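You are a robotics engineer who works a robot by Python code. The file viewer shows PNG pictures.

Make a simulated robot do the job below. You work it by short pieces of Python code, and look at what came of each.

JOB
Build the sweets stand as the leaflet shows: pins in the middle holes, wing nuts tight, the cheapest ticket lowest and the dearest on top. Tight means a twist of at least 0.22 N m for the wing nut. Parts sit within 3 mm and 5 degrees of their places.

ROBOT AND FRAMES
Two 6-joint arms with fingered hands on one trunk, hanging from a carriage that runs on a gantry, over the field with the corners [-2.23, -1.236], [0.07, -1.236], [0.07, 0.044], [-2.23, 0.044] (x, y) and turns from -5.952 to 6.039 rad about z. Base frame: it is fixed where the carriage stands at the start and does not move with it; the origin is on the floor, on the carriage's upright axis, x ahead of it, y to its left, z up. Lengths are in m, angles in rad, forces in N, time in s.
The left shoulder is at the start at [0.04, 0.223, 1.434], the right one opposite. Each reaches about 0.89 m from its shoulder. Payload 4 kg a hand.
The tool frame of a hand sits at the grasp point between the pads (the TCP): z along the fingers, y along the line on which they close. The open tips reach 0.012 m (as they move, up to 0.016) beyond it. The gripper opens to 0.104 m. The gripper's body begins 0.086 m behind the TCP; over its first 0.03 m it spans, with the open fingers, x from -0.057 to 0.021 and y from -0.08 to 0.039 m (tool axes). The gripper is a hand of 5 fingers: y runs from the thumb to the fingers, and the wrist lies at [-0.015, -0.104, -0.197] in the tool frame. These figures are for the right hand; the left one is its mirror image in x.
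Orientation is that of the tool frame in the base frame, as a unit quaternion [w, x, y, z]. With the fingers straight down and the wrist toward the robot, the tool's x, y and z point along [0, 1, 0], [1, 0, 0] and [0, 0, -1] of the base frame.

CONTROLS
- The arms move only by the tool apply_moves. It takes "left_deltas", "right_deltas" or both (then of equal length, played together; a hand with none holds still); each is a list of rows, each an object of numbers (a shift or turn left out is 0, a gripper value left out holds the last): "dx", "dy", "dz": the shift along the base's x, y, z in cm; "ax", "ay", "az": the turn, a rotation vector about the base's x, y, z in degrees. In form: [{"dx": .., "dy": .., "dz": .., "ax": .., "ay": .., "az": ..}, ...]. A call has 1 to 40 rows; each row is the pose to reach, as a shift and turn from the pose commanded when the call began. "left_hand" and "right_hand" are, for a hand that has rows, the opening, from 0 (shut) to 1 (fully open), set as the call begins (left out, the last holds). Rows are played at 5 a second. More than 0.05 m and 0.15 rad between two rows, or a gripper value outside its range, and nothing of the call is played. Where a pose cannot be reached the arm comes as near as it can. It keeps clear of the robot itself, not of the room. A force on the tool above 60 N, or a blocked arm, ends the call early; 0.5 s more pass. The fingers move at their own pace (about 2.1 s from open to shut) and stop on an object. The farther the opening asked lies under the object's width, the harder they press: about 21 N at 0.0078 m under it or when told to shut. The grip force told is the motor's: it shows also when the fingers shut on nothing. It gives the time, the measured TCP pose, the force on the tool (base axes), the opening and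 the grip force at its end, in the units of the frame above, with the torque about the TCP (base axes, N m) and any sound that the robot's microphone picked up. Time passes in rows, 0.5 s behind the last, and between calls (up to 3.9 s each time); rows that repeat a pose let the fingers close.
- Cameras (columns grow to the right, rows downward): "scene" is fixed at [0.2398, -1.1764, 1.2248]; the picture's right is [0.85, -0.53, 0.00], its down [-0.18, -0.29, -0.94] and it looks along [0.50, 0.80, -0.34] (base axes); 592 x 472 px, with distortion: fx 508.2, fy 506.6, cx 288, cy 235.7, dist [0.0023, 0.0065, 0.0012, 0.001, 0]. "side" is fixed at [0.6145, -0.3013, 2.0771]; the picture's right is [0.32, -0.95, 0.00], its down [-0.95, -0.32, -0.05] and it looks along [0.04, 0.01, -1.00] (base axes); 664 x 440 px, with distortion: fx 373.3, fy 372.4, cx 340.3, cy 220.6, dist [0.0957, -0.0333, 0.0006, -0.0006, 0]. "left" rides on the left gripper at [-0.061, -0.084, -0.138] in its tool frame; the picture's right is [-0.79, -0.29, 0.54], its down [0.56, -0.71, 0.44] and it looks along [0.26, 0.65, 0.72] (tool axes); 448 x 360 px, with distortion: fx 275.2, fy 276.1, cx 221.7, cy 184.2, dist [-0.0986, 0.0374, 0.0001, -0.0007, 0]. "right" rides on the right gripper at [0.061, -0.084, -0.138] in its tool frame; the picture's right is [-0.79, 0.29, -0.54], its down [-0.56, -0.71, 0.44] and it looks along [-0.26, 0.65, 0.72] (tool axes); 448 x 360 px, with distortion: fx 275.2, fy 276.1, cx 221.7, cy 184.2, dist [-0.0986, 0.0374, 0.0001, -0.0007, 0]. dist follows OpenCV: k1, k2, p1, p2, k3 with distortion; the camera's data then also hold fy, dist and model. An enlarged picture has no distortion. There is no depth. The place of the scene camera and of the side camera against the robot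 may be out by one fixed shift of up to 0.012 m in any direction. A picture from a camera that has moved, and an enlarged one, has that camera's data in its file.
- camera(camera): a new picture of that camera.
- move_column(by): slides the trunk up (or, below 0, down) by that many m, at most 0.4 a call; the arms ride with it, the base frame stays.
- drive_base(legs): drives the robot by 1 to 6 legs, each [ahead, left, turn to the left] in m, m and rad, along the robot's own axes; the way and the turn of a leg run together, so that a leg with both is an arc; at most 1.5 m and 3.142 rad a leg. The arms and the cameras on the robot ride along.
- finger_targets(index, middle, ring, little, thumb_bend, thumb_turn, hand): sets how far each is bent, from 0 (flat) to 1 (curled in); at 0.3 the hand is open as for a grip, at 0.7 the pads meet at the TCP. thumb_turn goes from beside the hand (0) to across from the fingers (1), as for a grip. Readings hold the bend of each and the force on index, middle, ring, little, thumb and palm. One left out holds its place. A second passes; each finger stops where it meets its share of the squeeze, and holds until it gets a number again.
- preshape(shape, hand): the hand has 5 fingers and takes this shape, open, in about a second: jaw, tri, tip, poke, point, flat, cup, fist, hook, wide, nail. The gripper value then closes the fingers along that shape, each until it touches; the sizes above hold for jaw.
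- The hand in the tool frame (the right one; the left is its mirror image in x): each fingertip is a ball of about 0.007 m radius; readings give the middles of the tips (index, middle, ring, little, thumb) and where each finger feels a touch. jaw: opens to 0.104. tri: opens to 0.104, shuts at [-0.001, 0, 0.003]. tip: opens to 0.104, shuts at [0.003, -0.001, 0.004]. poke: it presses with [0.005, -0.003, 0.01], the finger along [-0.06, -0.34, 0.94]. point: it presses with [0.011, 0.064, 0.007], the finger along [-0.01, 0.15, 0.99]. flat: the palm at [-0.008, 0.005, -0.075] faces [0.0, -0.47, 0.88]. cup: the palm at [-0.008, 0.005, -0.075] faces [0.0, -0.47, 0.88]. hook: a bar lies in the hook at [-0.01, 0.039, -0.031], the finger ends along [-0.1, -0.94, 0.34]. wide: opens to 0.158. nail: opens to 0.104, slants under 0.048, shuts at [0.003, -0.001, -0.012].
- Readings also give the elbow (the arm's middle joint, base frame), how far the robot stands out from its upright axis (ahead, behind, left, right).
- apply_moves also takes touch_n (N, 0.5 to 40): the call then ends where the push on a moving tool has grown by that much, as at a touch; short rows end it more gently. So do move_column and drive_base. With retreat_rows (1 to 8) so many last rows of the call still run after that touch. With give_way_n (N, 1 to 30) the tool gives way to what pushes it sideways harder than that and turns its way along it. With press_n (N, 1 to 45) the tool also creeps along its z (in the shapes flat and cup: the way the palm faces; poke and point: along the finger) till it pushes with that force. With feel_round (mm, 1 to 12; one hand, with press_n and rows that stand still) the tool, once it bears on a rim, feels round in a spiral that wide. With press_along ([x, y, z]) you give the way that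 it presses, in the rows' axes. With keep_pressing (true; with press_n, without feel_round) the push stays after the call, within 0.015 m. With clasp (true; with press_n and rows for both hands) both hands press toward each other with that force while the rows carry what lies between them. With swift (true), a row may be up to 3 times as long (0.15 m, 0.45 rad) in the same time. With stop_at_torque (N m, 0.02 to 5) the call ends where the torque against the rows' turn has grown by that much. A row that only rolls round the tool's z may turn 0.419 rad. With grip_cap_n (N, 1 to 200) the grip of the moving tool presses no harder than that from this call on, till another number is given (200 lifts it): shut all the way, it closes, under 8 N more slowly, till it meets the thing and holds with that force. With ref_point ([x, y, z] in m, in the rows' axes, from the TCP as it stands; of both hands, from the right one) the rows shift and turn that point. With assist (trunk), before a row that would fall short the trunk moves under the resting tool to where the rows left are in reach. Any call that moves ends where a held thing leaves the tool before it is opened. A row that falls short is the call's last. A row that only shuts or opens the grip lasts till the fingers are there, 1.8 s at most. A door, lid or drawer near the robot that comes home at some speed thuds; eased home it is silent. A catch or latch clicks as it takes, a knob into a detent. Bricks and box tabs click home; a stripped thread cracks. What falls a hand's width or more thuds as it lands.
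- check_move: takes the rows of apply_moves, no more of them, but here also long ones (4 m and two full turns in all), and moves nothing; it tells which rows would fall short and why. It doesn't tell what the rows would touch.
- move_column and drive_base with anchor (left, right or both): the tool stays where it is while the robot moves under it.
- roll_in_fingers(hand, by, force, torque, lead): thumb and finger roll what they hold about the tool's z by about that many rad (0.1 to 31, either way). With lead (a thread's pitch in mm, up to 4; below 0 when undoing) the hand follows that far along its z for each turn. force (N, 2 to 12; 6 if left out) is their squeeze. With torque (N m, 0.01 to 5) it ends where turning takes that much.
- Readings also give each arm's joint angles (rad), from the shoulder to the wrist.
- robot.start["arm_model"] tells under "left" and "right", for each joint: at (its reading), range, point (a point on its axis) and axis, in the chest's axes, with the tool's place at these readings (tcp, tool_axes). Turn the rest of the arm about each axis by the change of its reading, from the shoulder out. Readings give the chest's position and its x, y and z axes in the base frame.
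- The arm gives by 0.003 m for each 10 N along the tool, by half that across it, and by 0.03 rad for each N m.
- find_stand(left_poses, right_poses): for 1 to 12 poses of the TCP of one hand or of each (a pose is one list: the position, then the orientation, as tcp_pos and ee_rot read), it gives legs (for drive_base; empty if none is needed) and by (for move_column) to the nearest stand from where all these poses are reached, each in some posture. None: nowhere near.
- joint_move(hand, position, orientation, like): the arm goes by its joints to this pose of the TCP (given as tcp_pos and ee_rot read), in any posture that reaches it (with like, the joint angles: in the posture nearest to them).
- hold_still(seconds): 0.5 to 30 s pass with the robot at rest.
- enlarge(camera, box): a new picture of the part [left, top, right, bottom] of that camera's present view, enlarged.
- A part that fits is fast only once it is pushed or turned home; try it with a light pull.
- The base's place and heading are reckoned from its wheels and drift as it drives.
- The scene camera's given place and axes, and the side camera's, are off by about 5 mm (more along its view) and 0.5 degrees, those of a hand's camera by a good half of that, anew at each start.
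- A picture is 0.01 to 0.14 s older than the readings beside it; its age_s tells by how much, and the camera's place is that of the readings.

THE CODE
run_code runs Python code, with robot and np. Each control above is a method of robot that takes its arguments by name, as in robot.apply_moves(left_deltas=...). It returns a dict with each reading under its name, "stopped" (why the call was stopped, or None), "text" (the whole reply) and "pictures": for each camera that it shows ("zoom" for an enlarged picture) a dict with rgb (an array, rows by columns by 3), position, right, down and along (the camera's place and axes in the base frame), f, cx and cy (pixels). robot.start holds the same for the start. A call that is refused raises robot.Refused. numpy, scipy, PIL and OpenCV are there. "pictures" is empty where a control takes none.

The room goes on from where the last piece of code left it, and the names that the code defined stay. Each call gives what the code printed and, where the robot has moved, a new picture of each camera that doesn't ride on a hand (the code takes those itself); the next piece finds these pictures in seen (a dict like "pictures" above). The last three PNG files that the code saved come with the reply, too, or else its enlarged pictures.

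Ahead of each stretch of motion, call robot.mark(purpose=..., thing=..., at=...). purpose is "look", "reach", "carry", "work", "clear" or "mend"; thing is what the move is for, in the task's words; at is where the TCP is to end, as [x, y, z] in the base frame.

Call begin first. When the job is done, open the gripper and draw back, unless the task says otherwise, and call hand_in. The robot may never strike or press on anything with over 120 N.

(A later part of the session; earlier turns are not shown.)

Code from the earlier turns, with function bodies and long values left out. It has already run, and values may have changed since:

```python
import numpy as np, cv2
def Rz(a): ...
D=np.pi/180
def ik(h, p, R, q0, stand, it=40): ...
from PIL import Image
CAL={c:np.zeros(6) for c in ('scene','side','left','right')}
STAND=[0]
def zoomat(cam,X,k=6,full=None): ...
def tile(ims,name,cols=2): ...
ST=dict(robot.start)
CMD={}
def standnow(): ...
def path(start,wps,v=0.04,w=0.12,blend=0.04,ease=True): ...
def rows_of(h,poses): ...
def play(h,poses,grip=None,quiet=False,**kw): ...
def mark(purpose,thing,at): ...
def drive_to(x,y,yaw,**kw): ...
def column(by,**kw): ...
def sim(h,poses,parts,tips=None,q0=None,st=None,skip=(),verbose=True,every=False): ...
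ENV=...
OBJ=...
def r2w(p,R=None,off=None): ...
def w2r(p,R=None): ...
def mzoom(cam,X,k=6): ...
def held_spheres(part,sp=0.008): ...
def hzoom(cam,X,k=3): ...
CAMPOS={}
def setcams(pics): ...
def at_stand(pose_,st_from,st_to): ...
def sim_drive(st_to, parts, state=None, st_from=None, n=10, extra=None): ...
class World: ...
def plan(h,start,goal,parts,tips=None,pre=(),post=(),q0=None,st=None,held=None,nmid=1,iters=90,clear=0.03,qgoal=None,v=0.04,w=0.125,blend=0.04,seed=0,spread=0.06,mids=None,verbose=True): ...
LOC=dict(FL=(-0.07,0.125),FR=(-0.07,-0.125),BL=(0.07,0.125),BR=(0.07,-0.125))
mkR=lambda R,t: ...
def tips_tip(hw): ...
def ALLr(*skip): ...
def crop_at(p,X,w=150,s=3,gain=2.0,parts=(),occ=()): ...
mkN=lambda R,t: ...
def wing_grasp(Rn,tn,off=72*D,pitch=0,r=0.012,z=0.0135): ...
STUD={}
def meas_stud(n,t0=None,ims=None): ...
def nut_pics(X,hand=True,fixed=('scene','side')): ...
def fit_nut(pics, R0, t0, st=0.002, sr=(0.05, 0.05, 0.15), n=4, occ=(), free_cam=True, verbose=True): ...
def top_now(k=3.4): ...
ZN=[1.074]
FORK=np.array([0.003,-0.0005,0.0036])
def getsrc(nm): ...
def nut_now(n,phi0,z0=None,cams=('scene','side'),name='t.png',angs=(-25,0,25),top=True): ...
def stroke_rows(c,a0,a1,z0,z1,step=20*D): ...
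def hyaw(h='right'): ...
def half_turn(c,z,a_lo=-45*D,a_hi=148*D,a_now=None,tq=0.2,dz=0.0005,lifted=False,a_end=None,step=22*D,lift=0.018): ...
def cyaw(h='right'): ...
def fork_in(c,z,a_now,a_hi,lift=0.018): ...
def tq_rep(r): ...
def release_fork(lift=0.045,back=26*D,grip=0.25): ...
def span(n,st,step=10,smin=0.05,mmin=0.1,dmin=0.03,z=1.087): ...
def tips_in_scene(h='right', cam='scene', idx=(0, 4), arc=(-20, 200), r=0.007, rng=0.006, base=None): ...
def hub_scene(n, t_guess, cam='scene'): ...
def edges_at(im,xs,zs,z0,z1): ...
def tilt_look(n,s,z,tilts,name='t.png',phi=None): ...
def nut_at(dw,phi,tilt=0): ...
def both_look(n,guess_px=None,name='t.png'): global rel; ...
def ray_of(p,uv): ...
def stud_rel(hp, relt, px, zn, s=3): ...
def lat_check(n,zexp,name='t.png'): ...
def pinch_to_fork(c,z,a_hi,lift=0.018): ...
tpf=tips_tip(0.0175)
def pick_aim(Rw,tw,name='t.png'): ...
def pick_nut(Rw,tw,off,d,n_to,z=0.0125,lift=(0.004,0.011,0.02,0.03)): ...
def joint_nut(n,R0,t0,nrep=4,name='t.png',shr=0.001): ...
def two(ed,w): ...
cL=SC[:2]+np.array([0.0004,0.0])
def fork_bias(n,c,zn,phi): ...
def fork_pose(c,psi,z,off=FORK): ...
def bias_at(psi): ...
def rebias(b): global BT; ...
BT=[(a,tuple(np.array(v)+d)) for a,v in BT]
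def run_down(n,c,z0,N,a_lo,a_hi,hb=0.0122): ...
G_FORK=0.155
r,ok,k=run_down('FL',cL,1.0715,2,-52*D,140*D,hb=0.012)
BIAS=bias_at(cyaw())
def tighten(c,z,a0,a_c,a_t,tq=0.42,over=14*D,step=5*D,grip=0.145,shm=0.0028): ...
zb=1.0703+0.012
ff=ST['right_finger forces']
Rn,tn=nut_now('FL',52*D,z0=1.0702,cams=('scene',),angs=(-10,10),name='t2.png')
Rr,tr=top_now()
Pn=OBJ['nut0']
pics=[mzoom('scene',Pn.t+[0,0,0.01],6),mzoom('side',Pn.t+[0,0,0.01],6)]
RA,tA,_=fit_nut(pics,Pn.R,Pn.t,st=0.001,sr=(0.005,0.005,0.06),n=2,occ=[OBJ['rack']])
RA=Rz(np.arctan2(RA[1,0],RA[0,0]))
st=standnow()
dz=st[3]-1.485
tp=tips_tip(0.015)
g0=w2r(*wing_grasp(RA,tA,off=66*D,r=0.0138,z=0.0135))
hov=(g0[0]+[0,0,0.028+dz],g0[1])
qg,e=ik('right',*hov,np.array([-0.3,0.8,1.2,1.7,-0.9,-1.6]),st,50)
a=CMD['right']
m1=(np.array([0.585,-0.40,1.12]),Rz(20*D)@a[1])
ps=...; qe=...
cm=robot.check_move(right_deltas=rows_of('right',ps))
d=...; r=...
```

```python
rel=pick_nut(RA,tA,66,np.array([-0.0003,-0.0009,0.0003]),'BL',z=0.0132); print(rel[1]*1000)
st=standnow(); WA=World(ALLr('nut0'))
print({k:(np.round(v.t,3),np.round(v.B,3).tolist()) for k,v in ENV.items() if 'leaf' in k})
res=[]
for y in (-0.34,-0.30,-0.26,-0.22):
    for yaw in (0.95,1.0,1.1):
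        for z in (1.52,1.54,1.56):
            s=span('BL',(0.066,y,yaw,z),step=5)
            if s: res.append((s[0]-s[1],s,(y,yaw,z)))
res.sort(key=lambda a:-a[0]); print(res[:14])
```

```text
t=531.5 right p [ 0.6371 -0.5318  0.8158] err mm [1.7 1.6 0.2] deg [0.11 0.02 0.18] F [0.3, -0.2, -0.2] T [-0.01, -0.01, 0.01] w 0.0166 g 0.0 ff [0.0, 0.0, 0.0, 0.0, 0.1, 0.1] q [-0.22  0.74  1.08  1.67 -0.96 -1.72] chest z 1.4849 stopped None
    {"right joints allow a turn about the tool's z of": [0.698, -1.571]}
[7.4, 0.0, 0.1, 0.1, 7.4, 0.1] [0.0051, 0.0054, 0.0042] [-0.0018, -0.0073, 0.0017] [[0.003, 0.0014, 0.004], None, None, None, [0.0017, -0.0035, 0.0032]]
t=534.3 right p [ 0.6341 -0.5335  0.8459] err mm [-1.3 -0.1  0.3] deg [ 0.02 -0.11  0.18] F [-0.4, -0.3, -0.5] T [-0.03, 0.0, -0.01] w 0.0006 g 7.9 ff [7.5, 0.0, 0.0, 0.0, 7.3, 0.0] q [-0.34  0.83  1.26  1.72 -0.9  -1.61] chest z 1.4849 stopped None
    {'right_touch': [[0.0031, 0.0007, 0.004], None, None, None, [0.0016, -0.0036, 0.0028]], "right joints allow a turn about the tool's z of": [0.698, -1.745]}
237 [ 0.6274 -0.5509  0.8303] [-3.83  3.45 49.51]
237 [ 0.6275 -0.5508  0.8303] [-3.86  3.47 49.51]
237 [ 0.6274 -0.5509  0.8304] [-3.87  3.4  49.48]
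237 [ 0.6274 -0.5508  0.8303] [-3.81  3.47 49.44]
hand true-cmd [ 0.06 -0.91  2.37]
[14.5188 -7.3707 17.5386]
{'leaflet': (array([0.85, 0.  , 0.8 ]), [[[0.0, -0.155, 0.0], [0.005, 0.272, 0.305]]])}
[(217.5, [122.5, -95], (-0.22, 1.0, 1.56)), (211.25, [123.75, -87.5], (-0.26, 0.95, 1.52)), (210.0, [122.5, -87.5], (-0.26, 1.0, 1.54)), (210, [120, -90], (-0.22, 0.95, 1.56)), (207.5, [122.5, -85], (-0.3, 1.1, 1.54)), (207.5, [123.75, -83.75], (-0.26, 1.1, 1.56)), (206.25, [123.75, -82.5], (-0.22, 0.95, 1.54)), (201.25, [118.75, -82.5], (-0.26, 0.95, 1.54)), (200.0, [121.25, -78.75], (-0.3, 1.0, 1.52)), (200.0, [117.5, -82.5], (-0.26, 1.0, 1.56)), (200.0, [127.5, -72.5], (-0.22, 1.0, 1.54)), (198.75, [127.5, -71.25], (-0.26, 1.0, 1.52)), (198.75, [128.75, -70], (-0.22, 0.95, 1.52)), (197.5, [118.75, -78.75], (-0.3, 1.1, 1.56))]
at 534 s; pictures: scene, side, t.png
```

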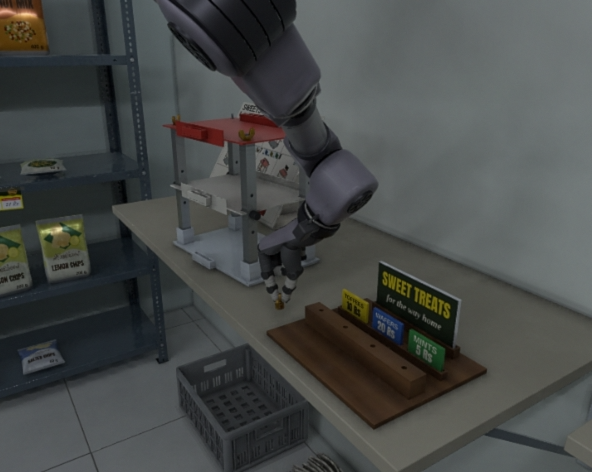

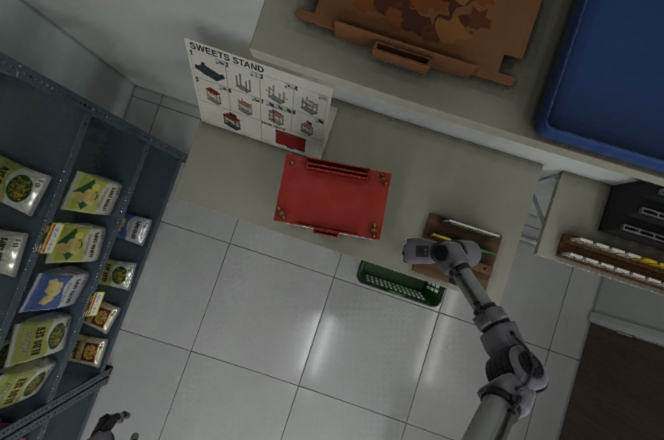

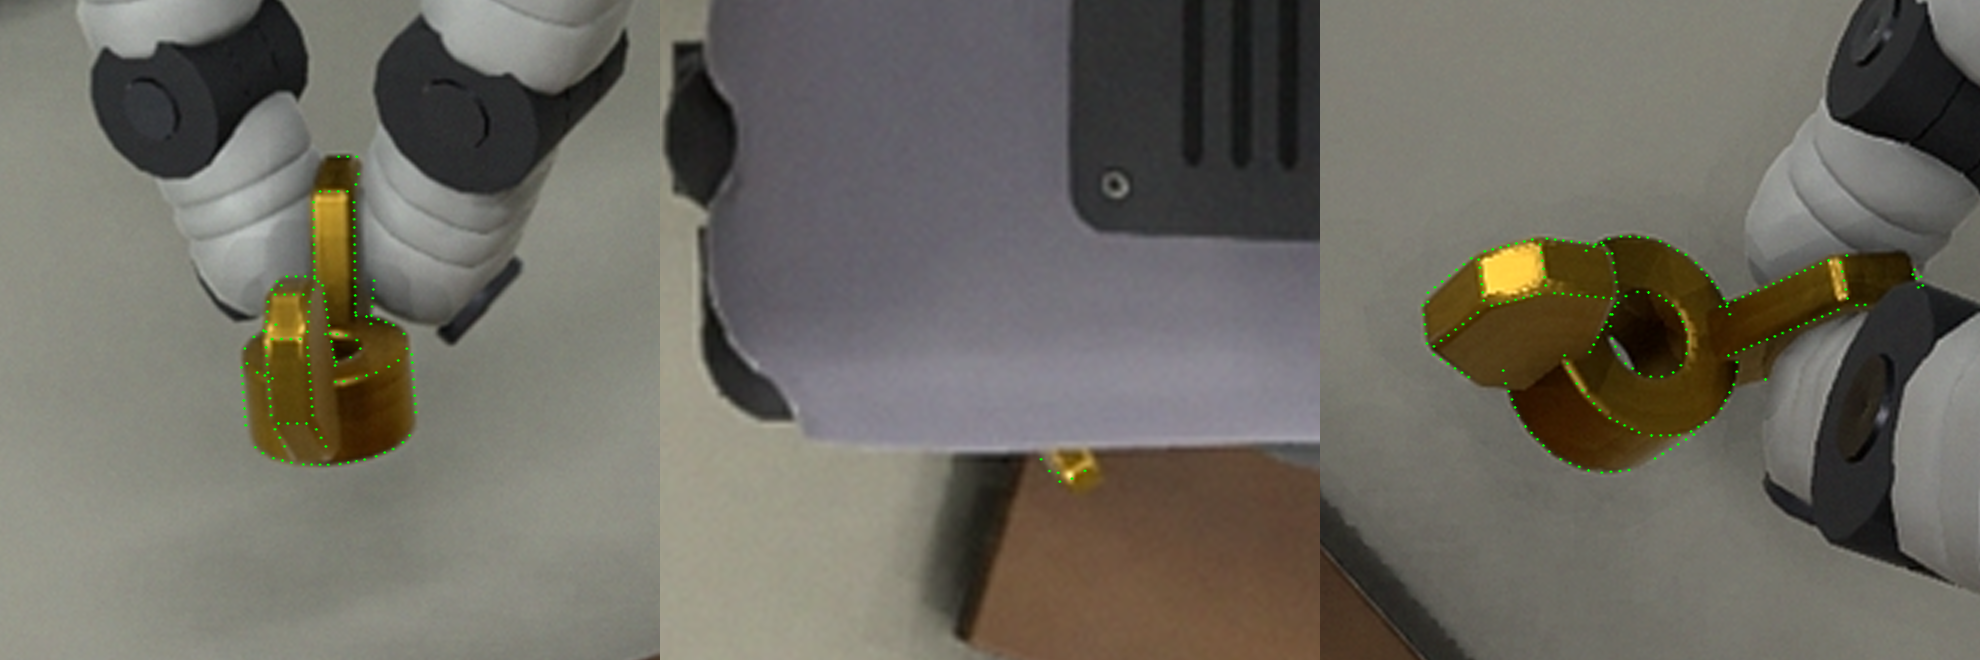

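```python
n='BL'; SBL=(0.066,-0.26,1.0,1.54); ims=[]
t0=OBJ['red'].t+OBJ['red'].R@np.array([*LOC[n],0]); t0[2]=1.0822; t=meas_stud(n,t0,ims); print(t,(t-STUD[n])*1000,(t-t0)*1000); tile(ims,'t2.png',cols=2)
STUD[n]=np.array([t[0],t[1],1.0822]); SC=STUD[n].copy(); OFFN=np.zeros(3); PH=-44*D
held=held_spheres(mkN(*rel)); st1=(st[0],st[1],st[2],SBL[3])
sim_drive(st1,ALLr('nut0'),extra={'right':held})
r=column(SBL[3]-st[3]); st=standnow()
hv=nut_at([0,0,0.045],PH); pre=at_stand(hv,SBL,st)
qg,e=ik('right',*pre,np.array([0.3,0.3,1.4,-0.2,-1.3,0.8]),st,50); print(pre[0],qg.round(2))
a=CMD['right']
m1=(np.array([0.68,-0.50,1.05]),Rz(-45*D)@a[1])
ps,qe=plan('right',a,pre,ALLr('nut0'),held=held,qgoal=qg,mids=[m1],iters=90,v=0.045,w=0.14,spread=0.04)
sim_drive(SBL,ALLr('nut0'),state={'right':(qe,ST['right_fingertips'])},extra={'right':held})
cm=robot.check_move(right_deltas=rows_of('right',ps)); print(cm['text'][:100])
```

```text
[ 0.7734 -0.1136  1.0822] [-0.0376 -0.4049  0.0073] [ 0.6821 -0.3346  0.0073]
drive left (0.5216, 'goods', 'finger') ends [0.0451 0.0341 1.1959]
drive right (0.0242, 'rack', 'held') ends [ 0.6349 -0.5336  0.9006]
stand [ 0.0649 -0.4686  1.0031  1.5402] None
[ 0.7783 -0.3275  1.1457] [ 0.11  0.56  1.72  0.03 -1.31  0.83]
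plan cost 0.89 rows 17 qual 0.055 dq 0.25 tight 10 (0.03024704918033856, 'red', 'held') min 0.0302 q [ 0.11  0.56  1.72  0.03 -1.31  0.83] mid [array([ 0.717, -0.473,  1.086])]
drive left (0.3131, 'goods', 'finger') ends [0.0467 0.2425 1.1953]
drive right (0.0388, 'red', 'held') ends [ 0.7799 -0.1211  1.1455]
every row is in reach
right fingertips at the last pose, as now bent (base frame): [[0.782, -0.32, 1
at 536 s; pictures: scene, side, t2.png
```

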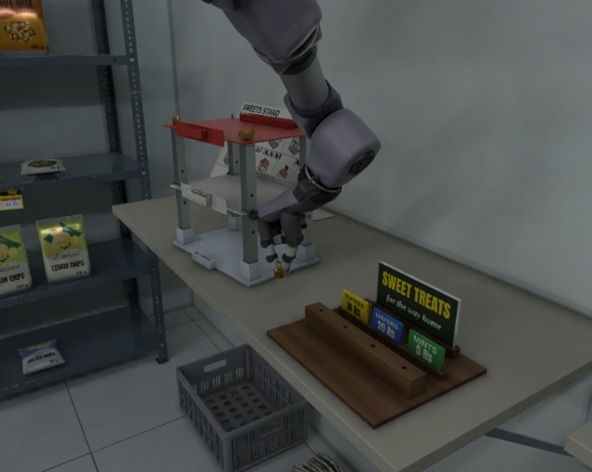

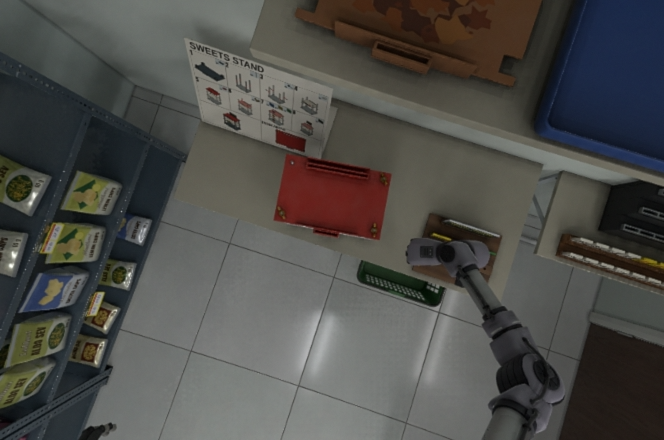

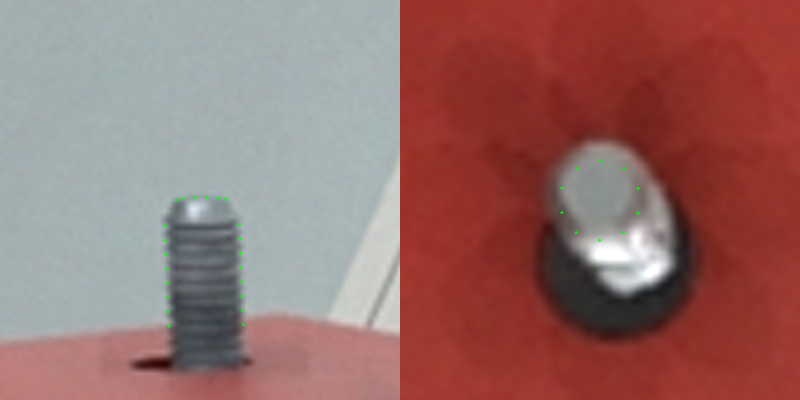

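```python
STUD[n]=STUD[n]+np.array([0.0004,0.0004,0]); SC=STUD[n].copy()
r=play('right',ps)
if not r['stopped']:
    r=drive_to(*SBL[:3]); CAL['off%d'%STAND[0]]=np.array([0.003,-0.005,0.002]); st=standnow(); print(span('BL',st,step=5))
    pc,Rc_=r2w(*CMD['right']); Rh=Rc_@rel[0]; th=pc+Rc_@rel[1]
    pics=nut_pics(th+[0,0,0.005],hand=False)
    for p in pics: p['sph'][:,3]-=0.002
    R1,t1,_=fit_nut(pics,Rh,th,n=3,st=0.003,sr=(0.03,0.03,0.04)); print((t1-th)*1000,(t1-SC)*1000)
    tile([crop_at(p,t1+[0,0,0.01],w=400,s=3,gain=2,parts=[mkN(R1,t1)]) for p in pics],'t.png',cols=2)
```

```text
t=539.5 right p [ 0.7785 -0.3269  1.147 ] err mm [0.2 0.6 1.3] deg [-0.02  0.03  0.1 ] F [-0.5, 0.2, 0.0] T [-0.03, -0.01, 0.0] w 0.0 g 7.6 ff [8.1, 0.0, 0.0, 0.1, 8.1, 0.0] q [ 0.11  0.56  1.73  0.03 -1.31  0.83] chest z 1.5402 stopped None
    {'right_touch': [[0.0037, 0.0011, 0.0042], None, None, None, [0.0015, -0.0031, 0.0027]], "right joints allow a turn about the tool's z of": [1.571, -2.793]}
stand [ 0.0662 -0.2629  0.9992  1.5413] [0.0658, -0.2674, 0.994] None
[122.5, -86.25]
84 [ 0.7698 -0.1169  1.1302] [ -1.01  -0.19 -43.26]
85 [ 0.7698 -0.1171  1.1302] [ -1.08   0.01 -42.44]
84 [ 0.7698 -0.117   1.1302] [ -0.93  -0.3  -43.38]
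[-2.5573  1.4735  0.849 ] [-4.0081 -3.8631 48.0355]
at 541 s; pictures: scene, side, t.png
```

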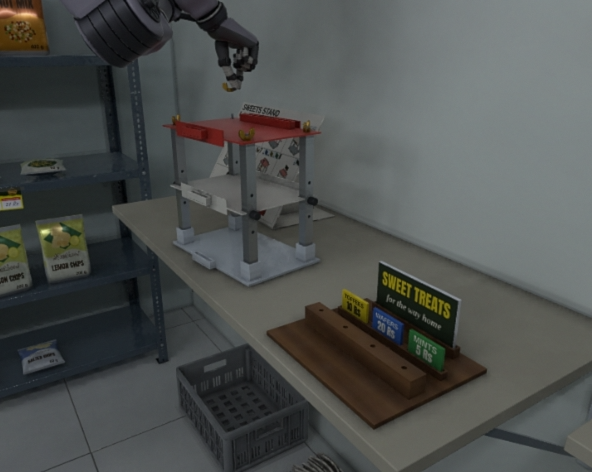

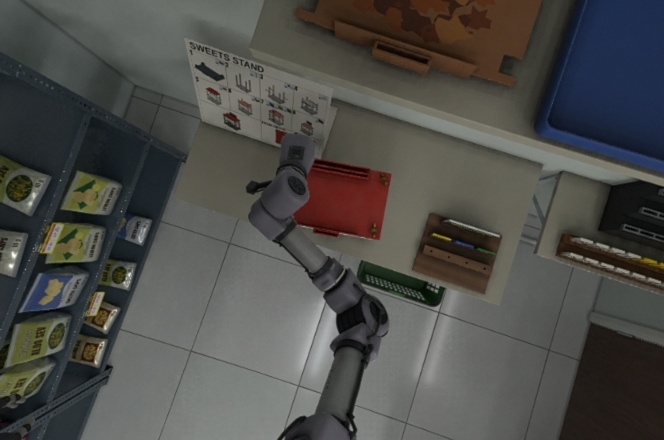

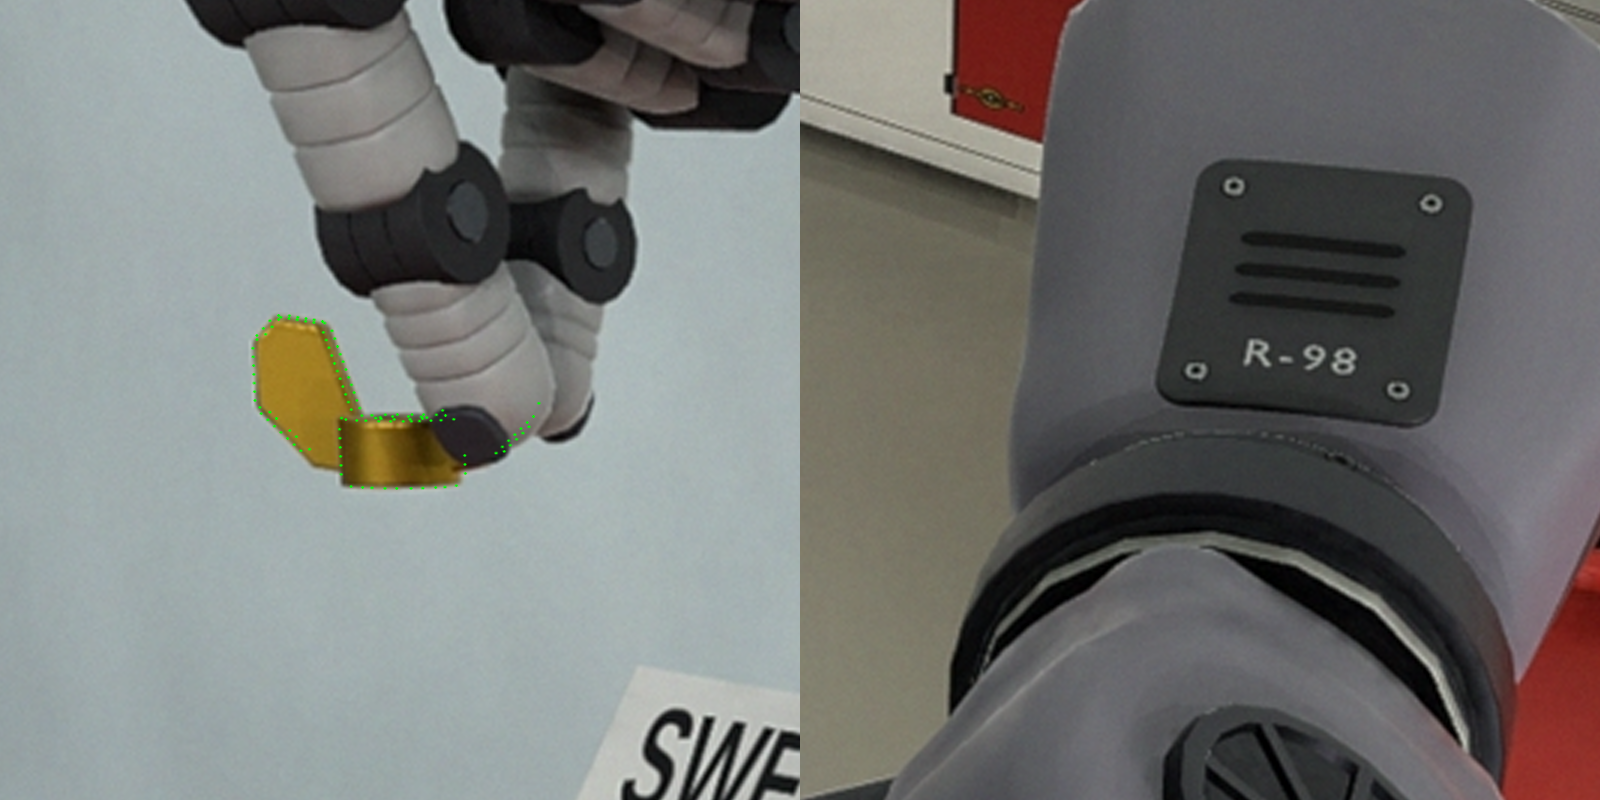

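```python
OFFN=t1-th
sim('right',[nut_at([0,0,-0.008],PH-a*D) for a in range(0,100,10)],ALLr('nut0','PBL','red'))
BT=[(-90,tuple(OFFN)),(130,tuple(OFFN))]
sim('right',[fork_pose(SC,a*D,1.083) for a in range(-85,125,12)],ALLr('nut0','PBL','red'),tips=tpf)
r=play('right',path(CMD['right'],[nut_at([0,0,0.006],PH)],v=0.015))
R2,t2,rt=joint_nut('BL',Rz(PH),SC+[0,0,0.006],nrep=4)
im,xs,zs,e_,v_=hub_scene('BL',STUD['BL']+[0,0,0.004]); z_=t2[2]-SC[2]
hb=edges_at(im,xs,zs,z_+0.0002,z_+0.0012); sb=edges_at(im,xs,zs,-0.006,-0.0015); print([(float(a),float(b)) for a,b in hb],[(float(a),float(b)) for a,b in sb]); lat=two(hb,14.75)-two(sb,5.4); print('lat',lat,'fit lat',(t2-SC)@e_*1000)
```

```text
{'n': 10, 'err': np.float64(0.0), 'margin': np.float64(0.13), 'sigma': np.float64(0.067), 'dq': np.float64(0.16), 'clear': (9, 0.0859, 'nut1', 'finger'), 'q': array([ 0.69,  0.23,  0.77, -0.44, -1.88,  2.08])}
{'n': 18, 'err': np.float64(0.0001), 'margin': np.float64(0.16), 'sigma': np.float64(0.05), 'dq': np.float64(0.29), 'clear': (0, 0.087, 'nut1', 'finger'), 'q': array([ 0.58,  0.67,  0.94,  1.19, -1.54, -1.45])}
t=542.7 right p [ 0.7834 -0.1221  1.1051] err mm [ 0.6  0.1 -0.6] deg [-0.02  0.19 -0.3 ] F [-0.9, 0.1, 0.2] T [0.0, 0.02, 0.0] w 0.0 g 8.5 ff [8.2, 0.0, 0.1, 0.0, 8.2, 0.0] q [ 0.12  0.5   1.6  -0.03 -1.2   0.83] chest z 1.5413 stopped None
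    {'right_touch': [[0.0043, 0.0016, 0.0044], None, None, None, [0.0025, -0.0027, 0.0034]], "right joints allow a turn about the tool's z of": [2.094, -2.443]}
951 [0.88 1.53 6.35] [ -0.2   -0.66 -46.31] in hand [15.16 -7.37 18.04]
951 [0.89 1.53 6.36] [ -0.16  -0.67 -46.33] in hand [15.16 -7.36 18.05]
951 [0.88 1.53 6.35] [ -0.16  -0.62 -46.31] in hand [15.17 -7.37 18.04]
897 [1.43 1.68 6.52] [  1.88  -0.25 -37.  ] in hand [15.13 -6.8  18.81]
[(-7.5, 7.4), (7.2, 4.7)] [(-2.85, 5.4), (2.5, 4.5), (15.65, 6.7)]
lat 0.025000000000000133 fit lat 0.12224078598853713
at 543 s; pictures: scene, side, t.png
```

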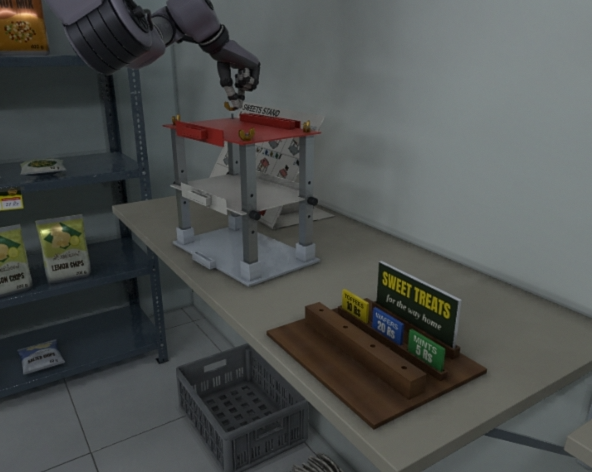

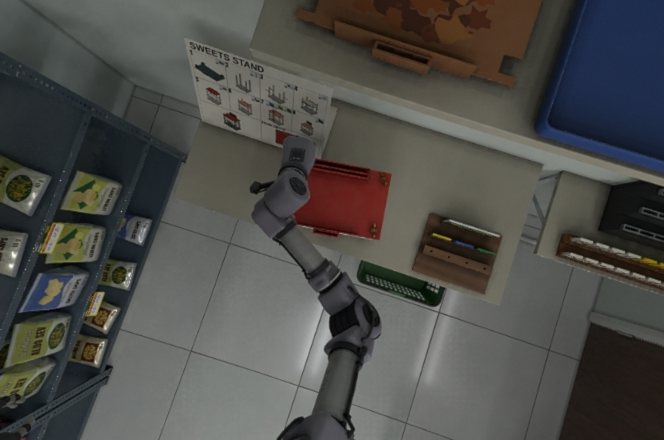

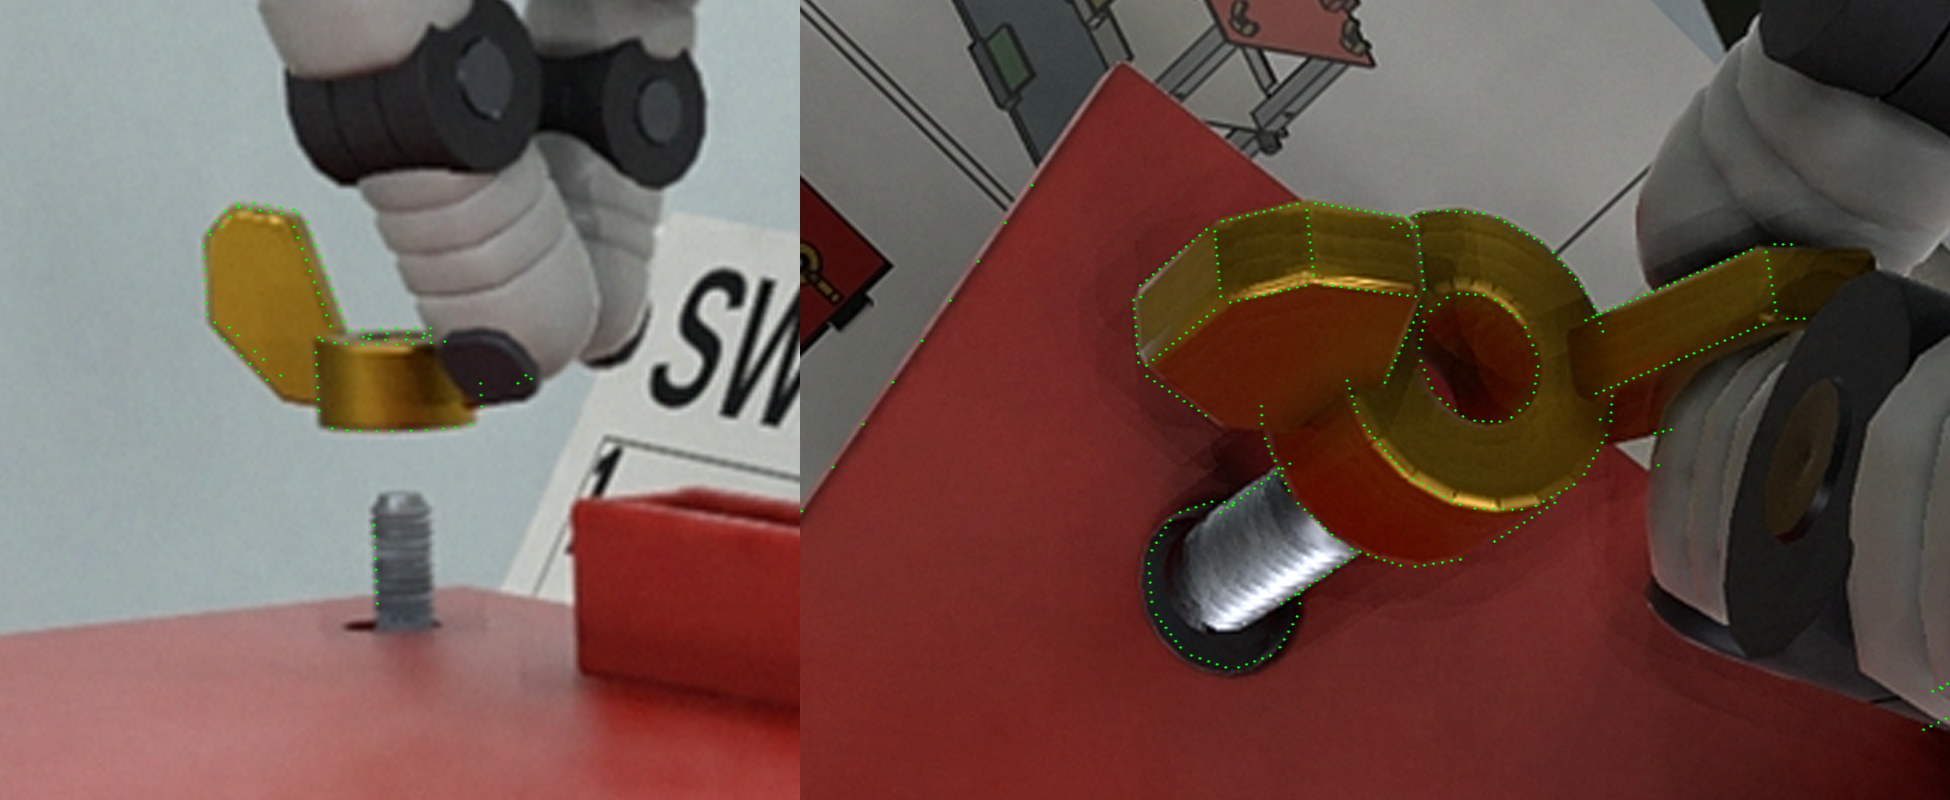

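```python
OFFN=OFFN+np.array([0.0008,0.00156,0.00035])
mark('work','wing nut',nut_at([0,0,-0.008],PH)[0])
r=play('right',[nut_at([0,0,0.004],PH),nut_at([0,0,0.0015],PH),nut_at([0,0,-0.0005],PH),nut_at([0,0,-0.0025],PH)])
R2,t2,rt=joint_nut('BL',Rz(PH-2*D),SC+[0,0,-0.002],nrep=2)
```

```text
t=543.8 right p [ 0.7813 -0.1225  1.0968] err mm [-0.7  1.3 -0. ] deg [-0.02  0.19 -0.3 ] F [0.2, 1.1, -0.2] T [-0.02, 0.01, 0.01] w 0.0 g 7.8 ff [8.2, 0.0, 0.0, 0.0, 8.3, 0.1] q [ 0.11  0.49  1.58 -0.04 -1.18  0.83] chest z 1.5413 stopped None
    {'right_touch': [[0.0037, 0.0017, 0.0039], None, None, None, [0.002, -0.0034, 0.0031]], "right joints allow a turn about the tool's z of": [2.094, -2.269]}
926 [ 0.1   0.72 -2.42] [ -0.14  -0.45 -46.41] in hand [15.23 -7.44 17.96]
929 [ 0.21  0.72 -2.33] [ -0.14  -0.44 -46.44] in hand [15.19 -7.36 18.13]
at 544 s; pictures: scene, side, t.png
```

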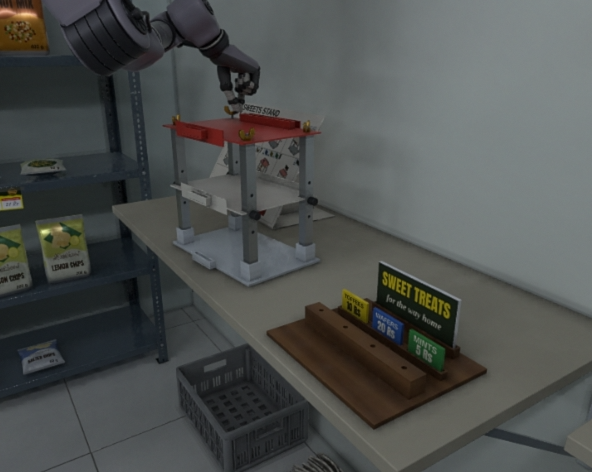

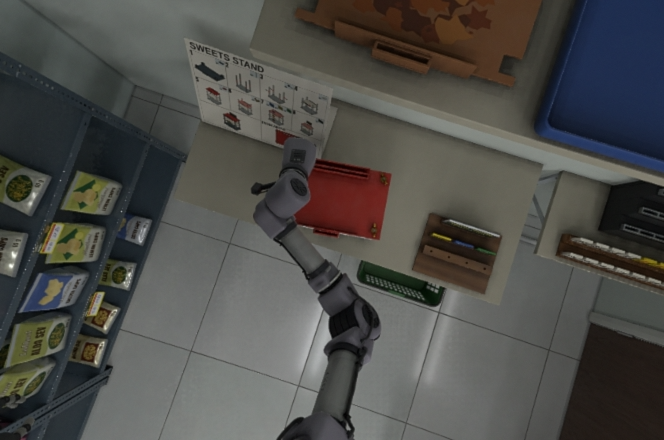

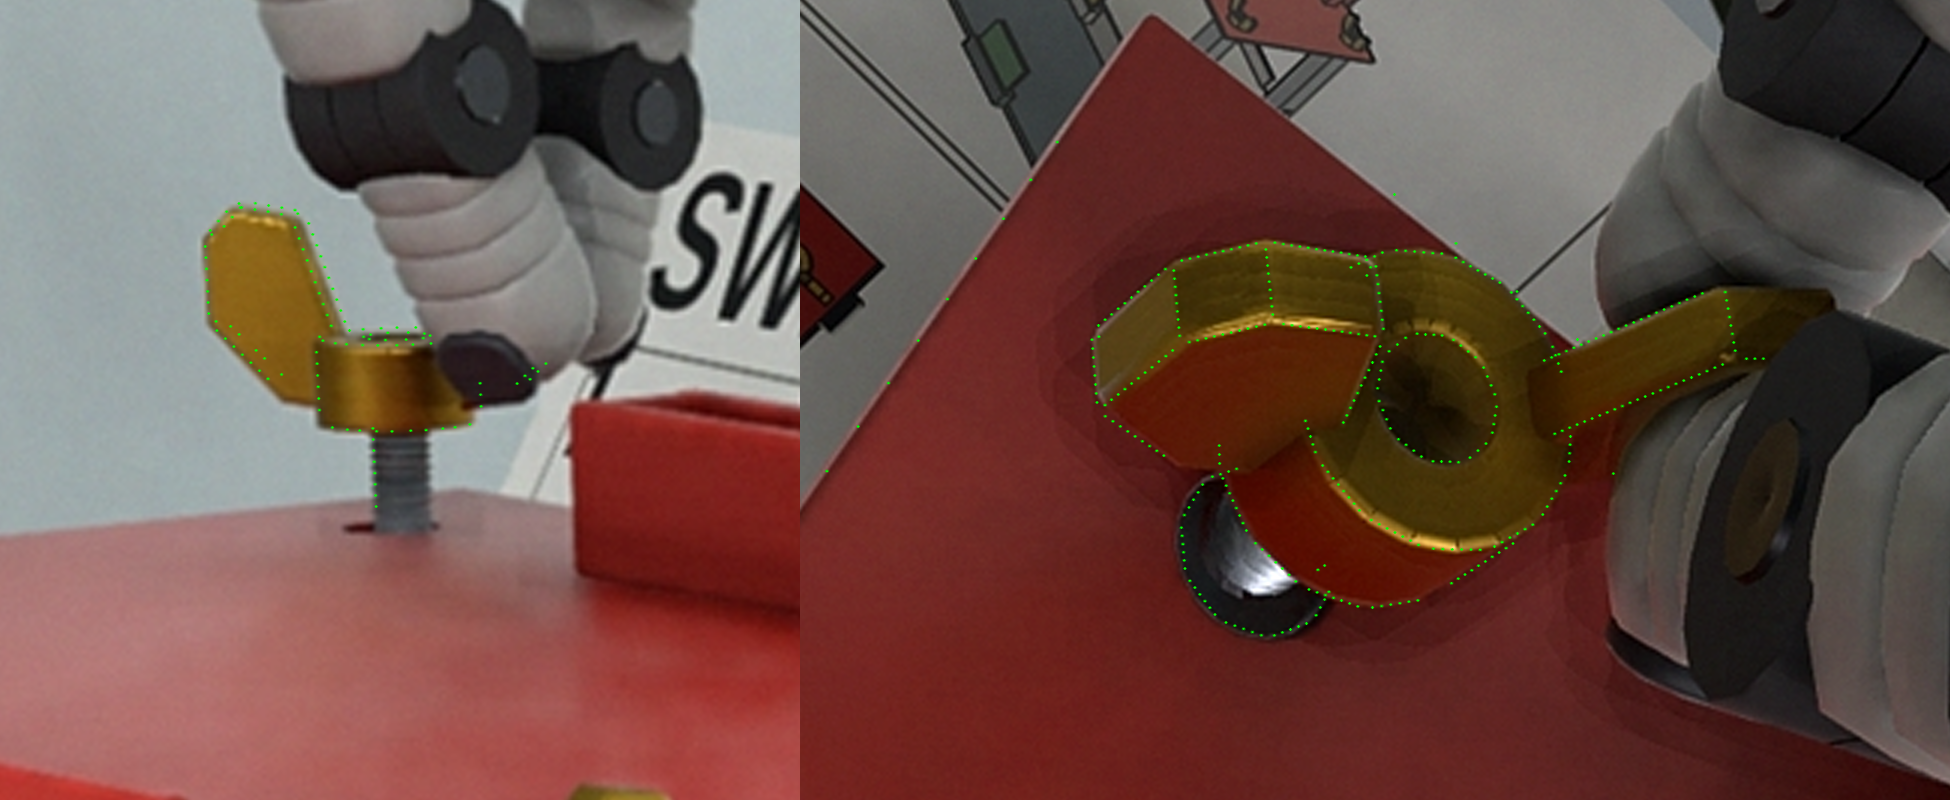

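```python
OFFN=OFFN+np.array([0.0001,0.0005,0.0002])
ps=[nut_at([0,0,-0.005],PH),nut_at([0,0,-0.007],PH),nut_at([0,0,-0.008],PH)]
n_=11; ps+=[nut_at([0,0,-0.008-0.0003*(k+1)/n_],PH-86*D*(k+1)/n_) for k in range(n_)]
o=sim('right',ps,ALLr('nut0','PBL'))
if o['clear'][1]>0.004:
    r=play('right',ps,stop_at_torque=0.2)
    ZN[0]=1.0744
    Rn,tn=nut_now('BL',PH-80*D,cams=('scene',),angs=(-8,8))
    hp=zoomat('right',STUD['BL']+[0,0,0.002],4); Image.fromarray(np.clip(hp['rgb']*1.8,0,255).astype(np.uint8)).resize((896,720)).save('t2.png')
```

```text
{'n': 14, 'err': np.float64(0.0), 'margin': np.float64(0.14), 'sigma': np.float64(0.075), 'dq': np.float64(0.12), 'clear': (12, 0.0098, 'red', 'tip'), 'q': array([ 0.64,  0.24,  0.84, -0.46, -1.87,  2.01])}
t=547.1 right p [ 0.7598 -0.1217  1.0908] err mm [-1.3  0.1 -0. ] deg [-0.46 -0.13 -0.08] F [-2.1, -2.1, 0.6] T [-0.01, 0.01, 0.0] w 0.0 g 8.0 ff [9.6, 0.0, 0.0, 0.1, 9.7, 0.1] q [ 0.65  0.23  0.82 -0.47 -1.87  2.02] chest z 1.5413 stopped None
    {'right_touch': [[0.0031, 0.0026, 0.0038], None, None, None, [0.0029, -0.003, 0.0038]], "right joints allow a turn about the tool's z of": [0.524, -3.84]}
shelf off (base frame) mm [-0.9641  0.2291] z 1.0684 rpy [ 0.02  0.03 -0.03]
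nut 19 [-1.1  -0.29 -7.79] [  -0.27    0.01 -121.71] z 1.0744 gap to plate 4.05
at 547 s; pictures: scene, side, t.png, t2.png
```

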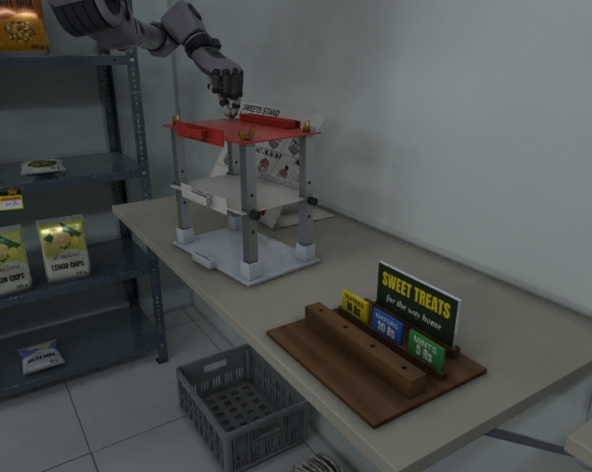

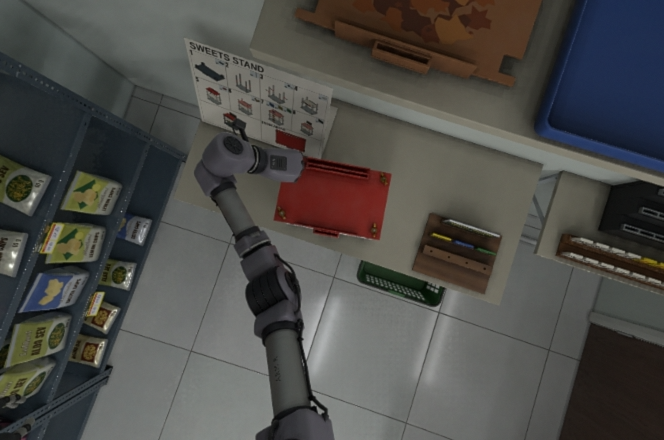

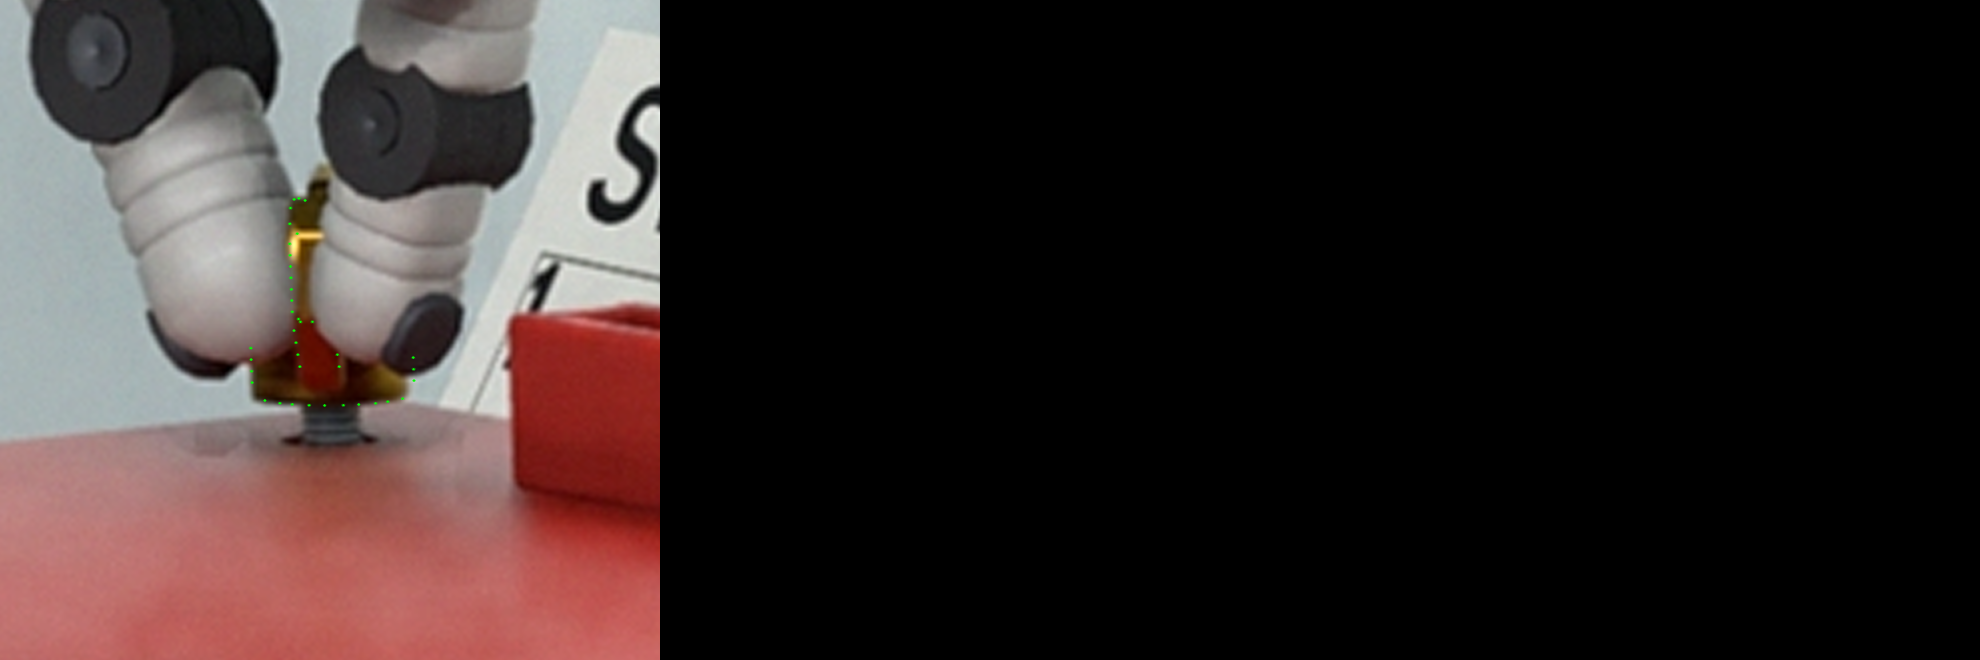

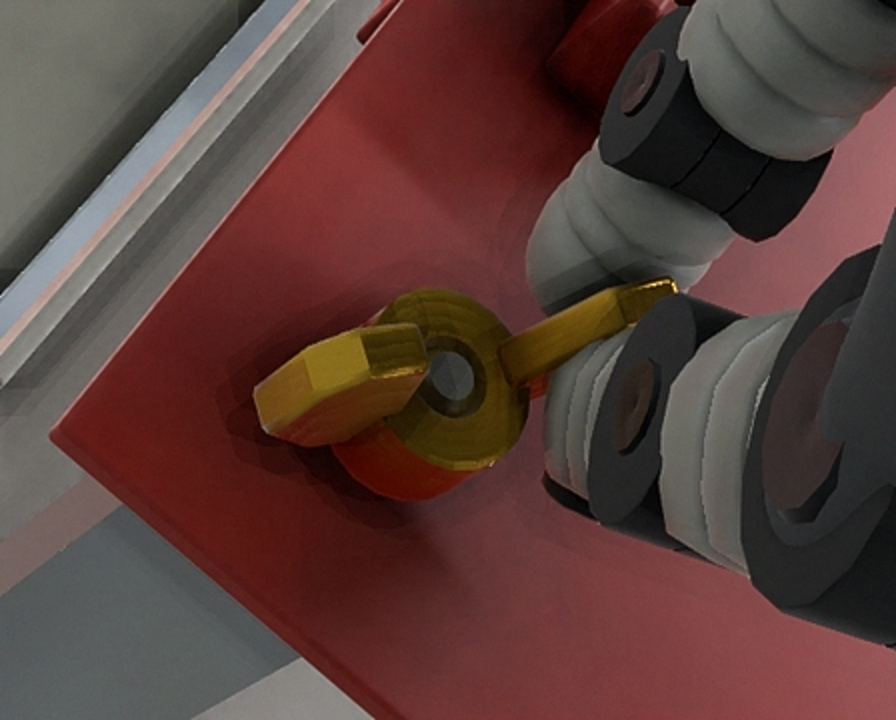

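```python
BT=[(-90,(-0.0003,0.003,-0.0001)),(130,(-0.0003,0.003,-0.0001))]; cK=SC[:2].copy(); zn=1.0744; zb=zn+0.0125
mark('work','wing nut',fork_pose(cK,-80*D,zb)[0])
r=pinch_to_fork(cK,zb,92*D)
d0,v,psn=tips_in_scene(arc=(20,160)); print(d0*1000)
BIAS=bias_at(cyaw()); b=fork_bias('BL',cK,zn,58*D)
```

```text
in: ff 0.1 0.0 F [0.3, 0.4, -0.2] None
tips [(np.float64(-1.4), np.float64(3.2), np.float64(3.75)), (np.float64(-3.6), np.float64(0.8), np.float64(3.95))] joint -2.0 0.8
[-1.8328  0.8057 -0.7947]
bias seen [ 0.97 -0.85 -0.07] wing [-0.06 -0.26 59.57] 197
at 551 s; pictures: scene, side, t.png
```

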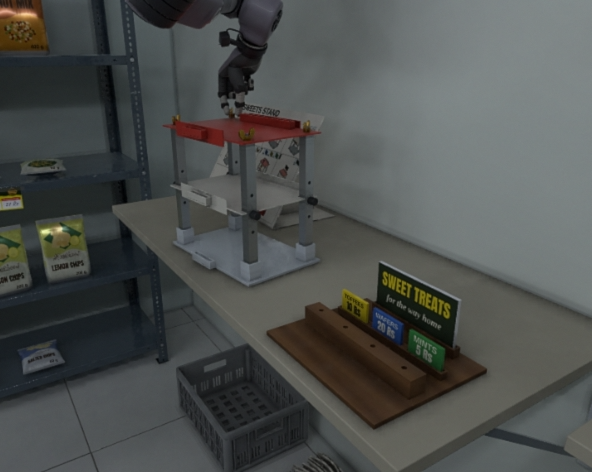

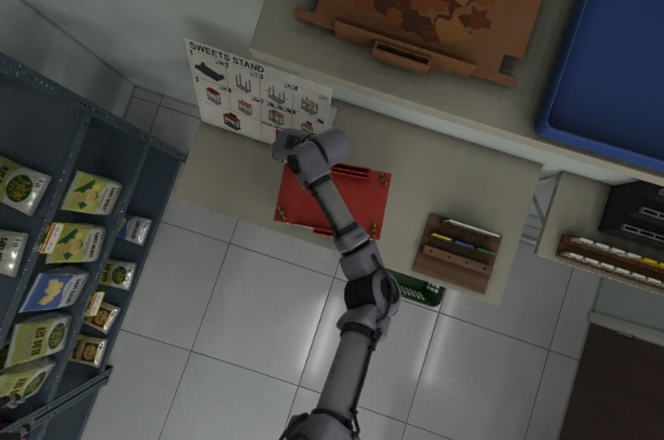

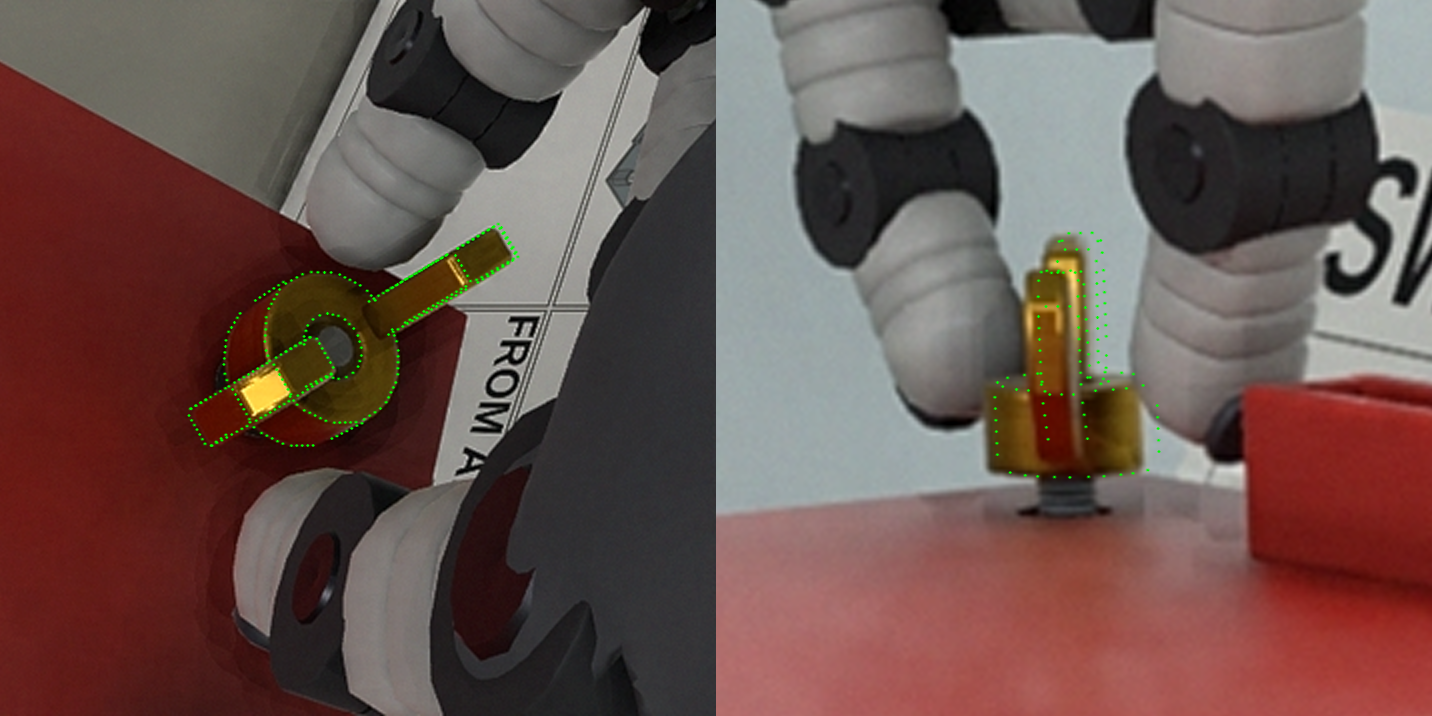

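```python
BT=[(-80,(0.0008,0.0027,-0.0005)),(15,(0.0008,0.0018,-0.0005)),(92,(0.0006,-0.0006,-0.0005)),(125,(0.0006,-0.0008,-0.0005))]
ps=[fork_pose(cK,87*D,zb)]+stroke_rows(cK,87*D,-76*D,zb,zb-0.0005,step=22*D)
r=play('right',ps,grip=G_FORK,stop_at_torque=0.2,quiet=True); tq_rep(r)
if r['stopped'] and 'held' in r['stopped']: CMD['right']=fork_pose(cK,hyaw()*D,zb-0.0005)
BIAS=bias_at(cyaw()); b=fork_bias('BL',cK,zn-0.0005,(hyaw()-19)*D)
```

```text
ff 1.4 1.5 F [0.0, 0.1, -1.3] T [0.02, 0.01, 0.04] yaw -75.9 w 0.0161 None
  tips [0.0072, 0.0131, 0.004] [-0.001, -0.0153, 0.0027] [[0.001, 0.0113, 0.0041], None, None, None, [0.005, -0.0137, 0.0023]] []
bias seen [ 0.32  3.75 -0.47] wing [  0.52  -0.18 -95.66] 106
at 554 s; pictures: scene, side, t.png
```

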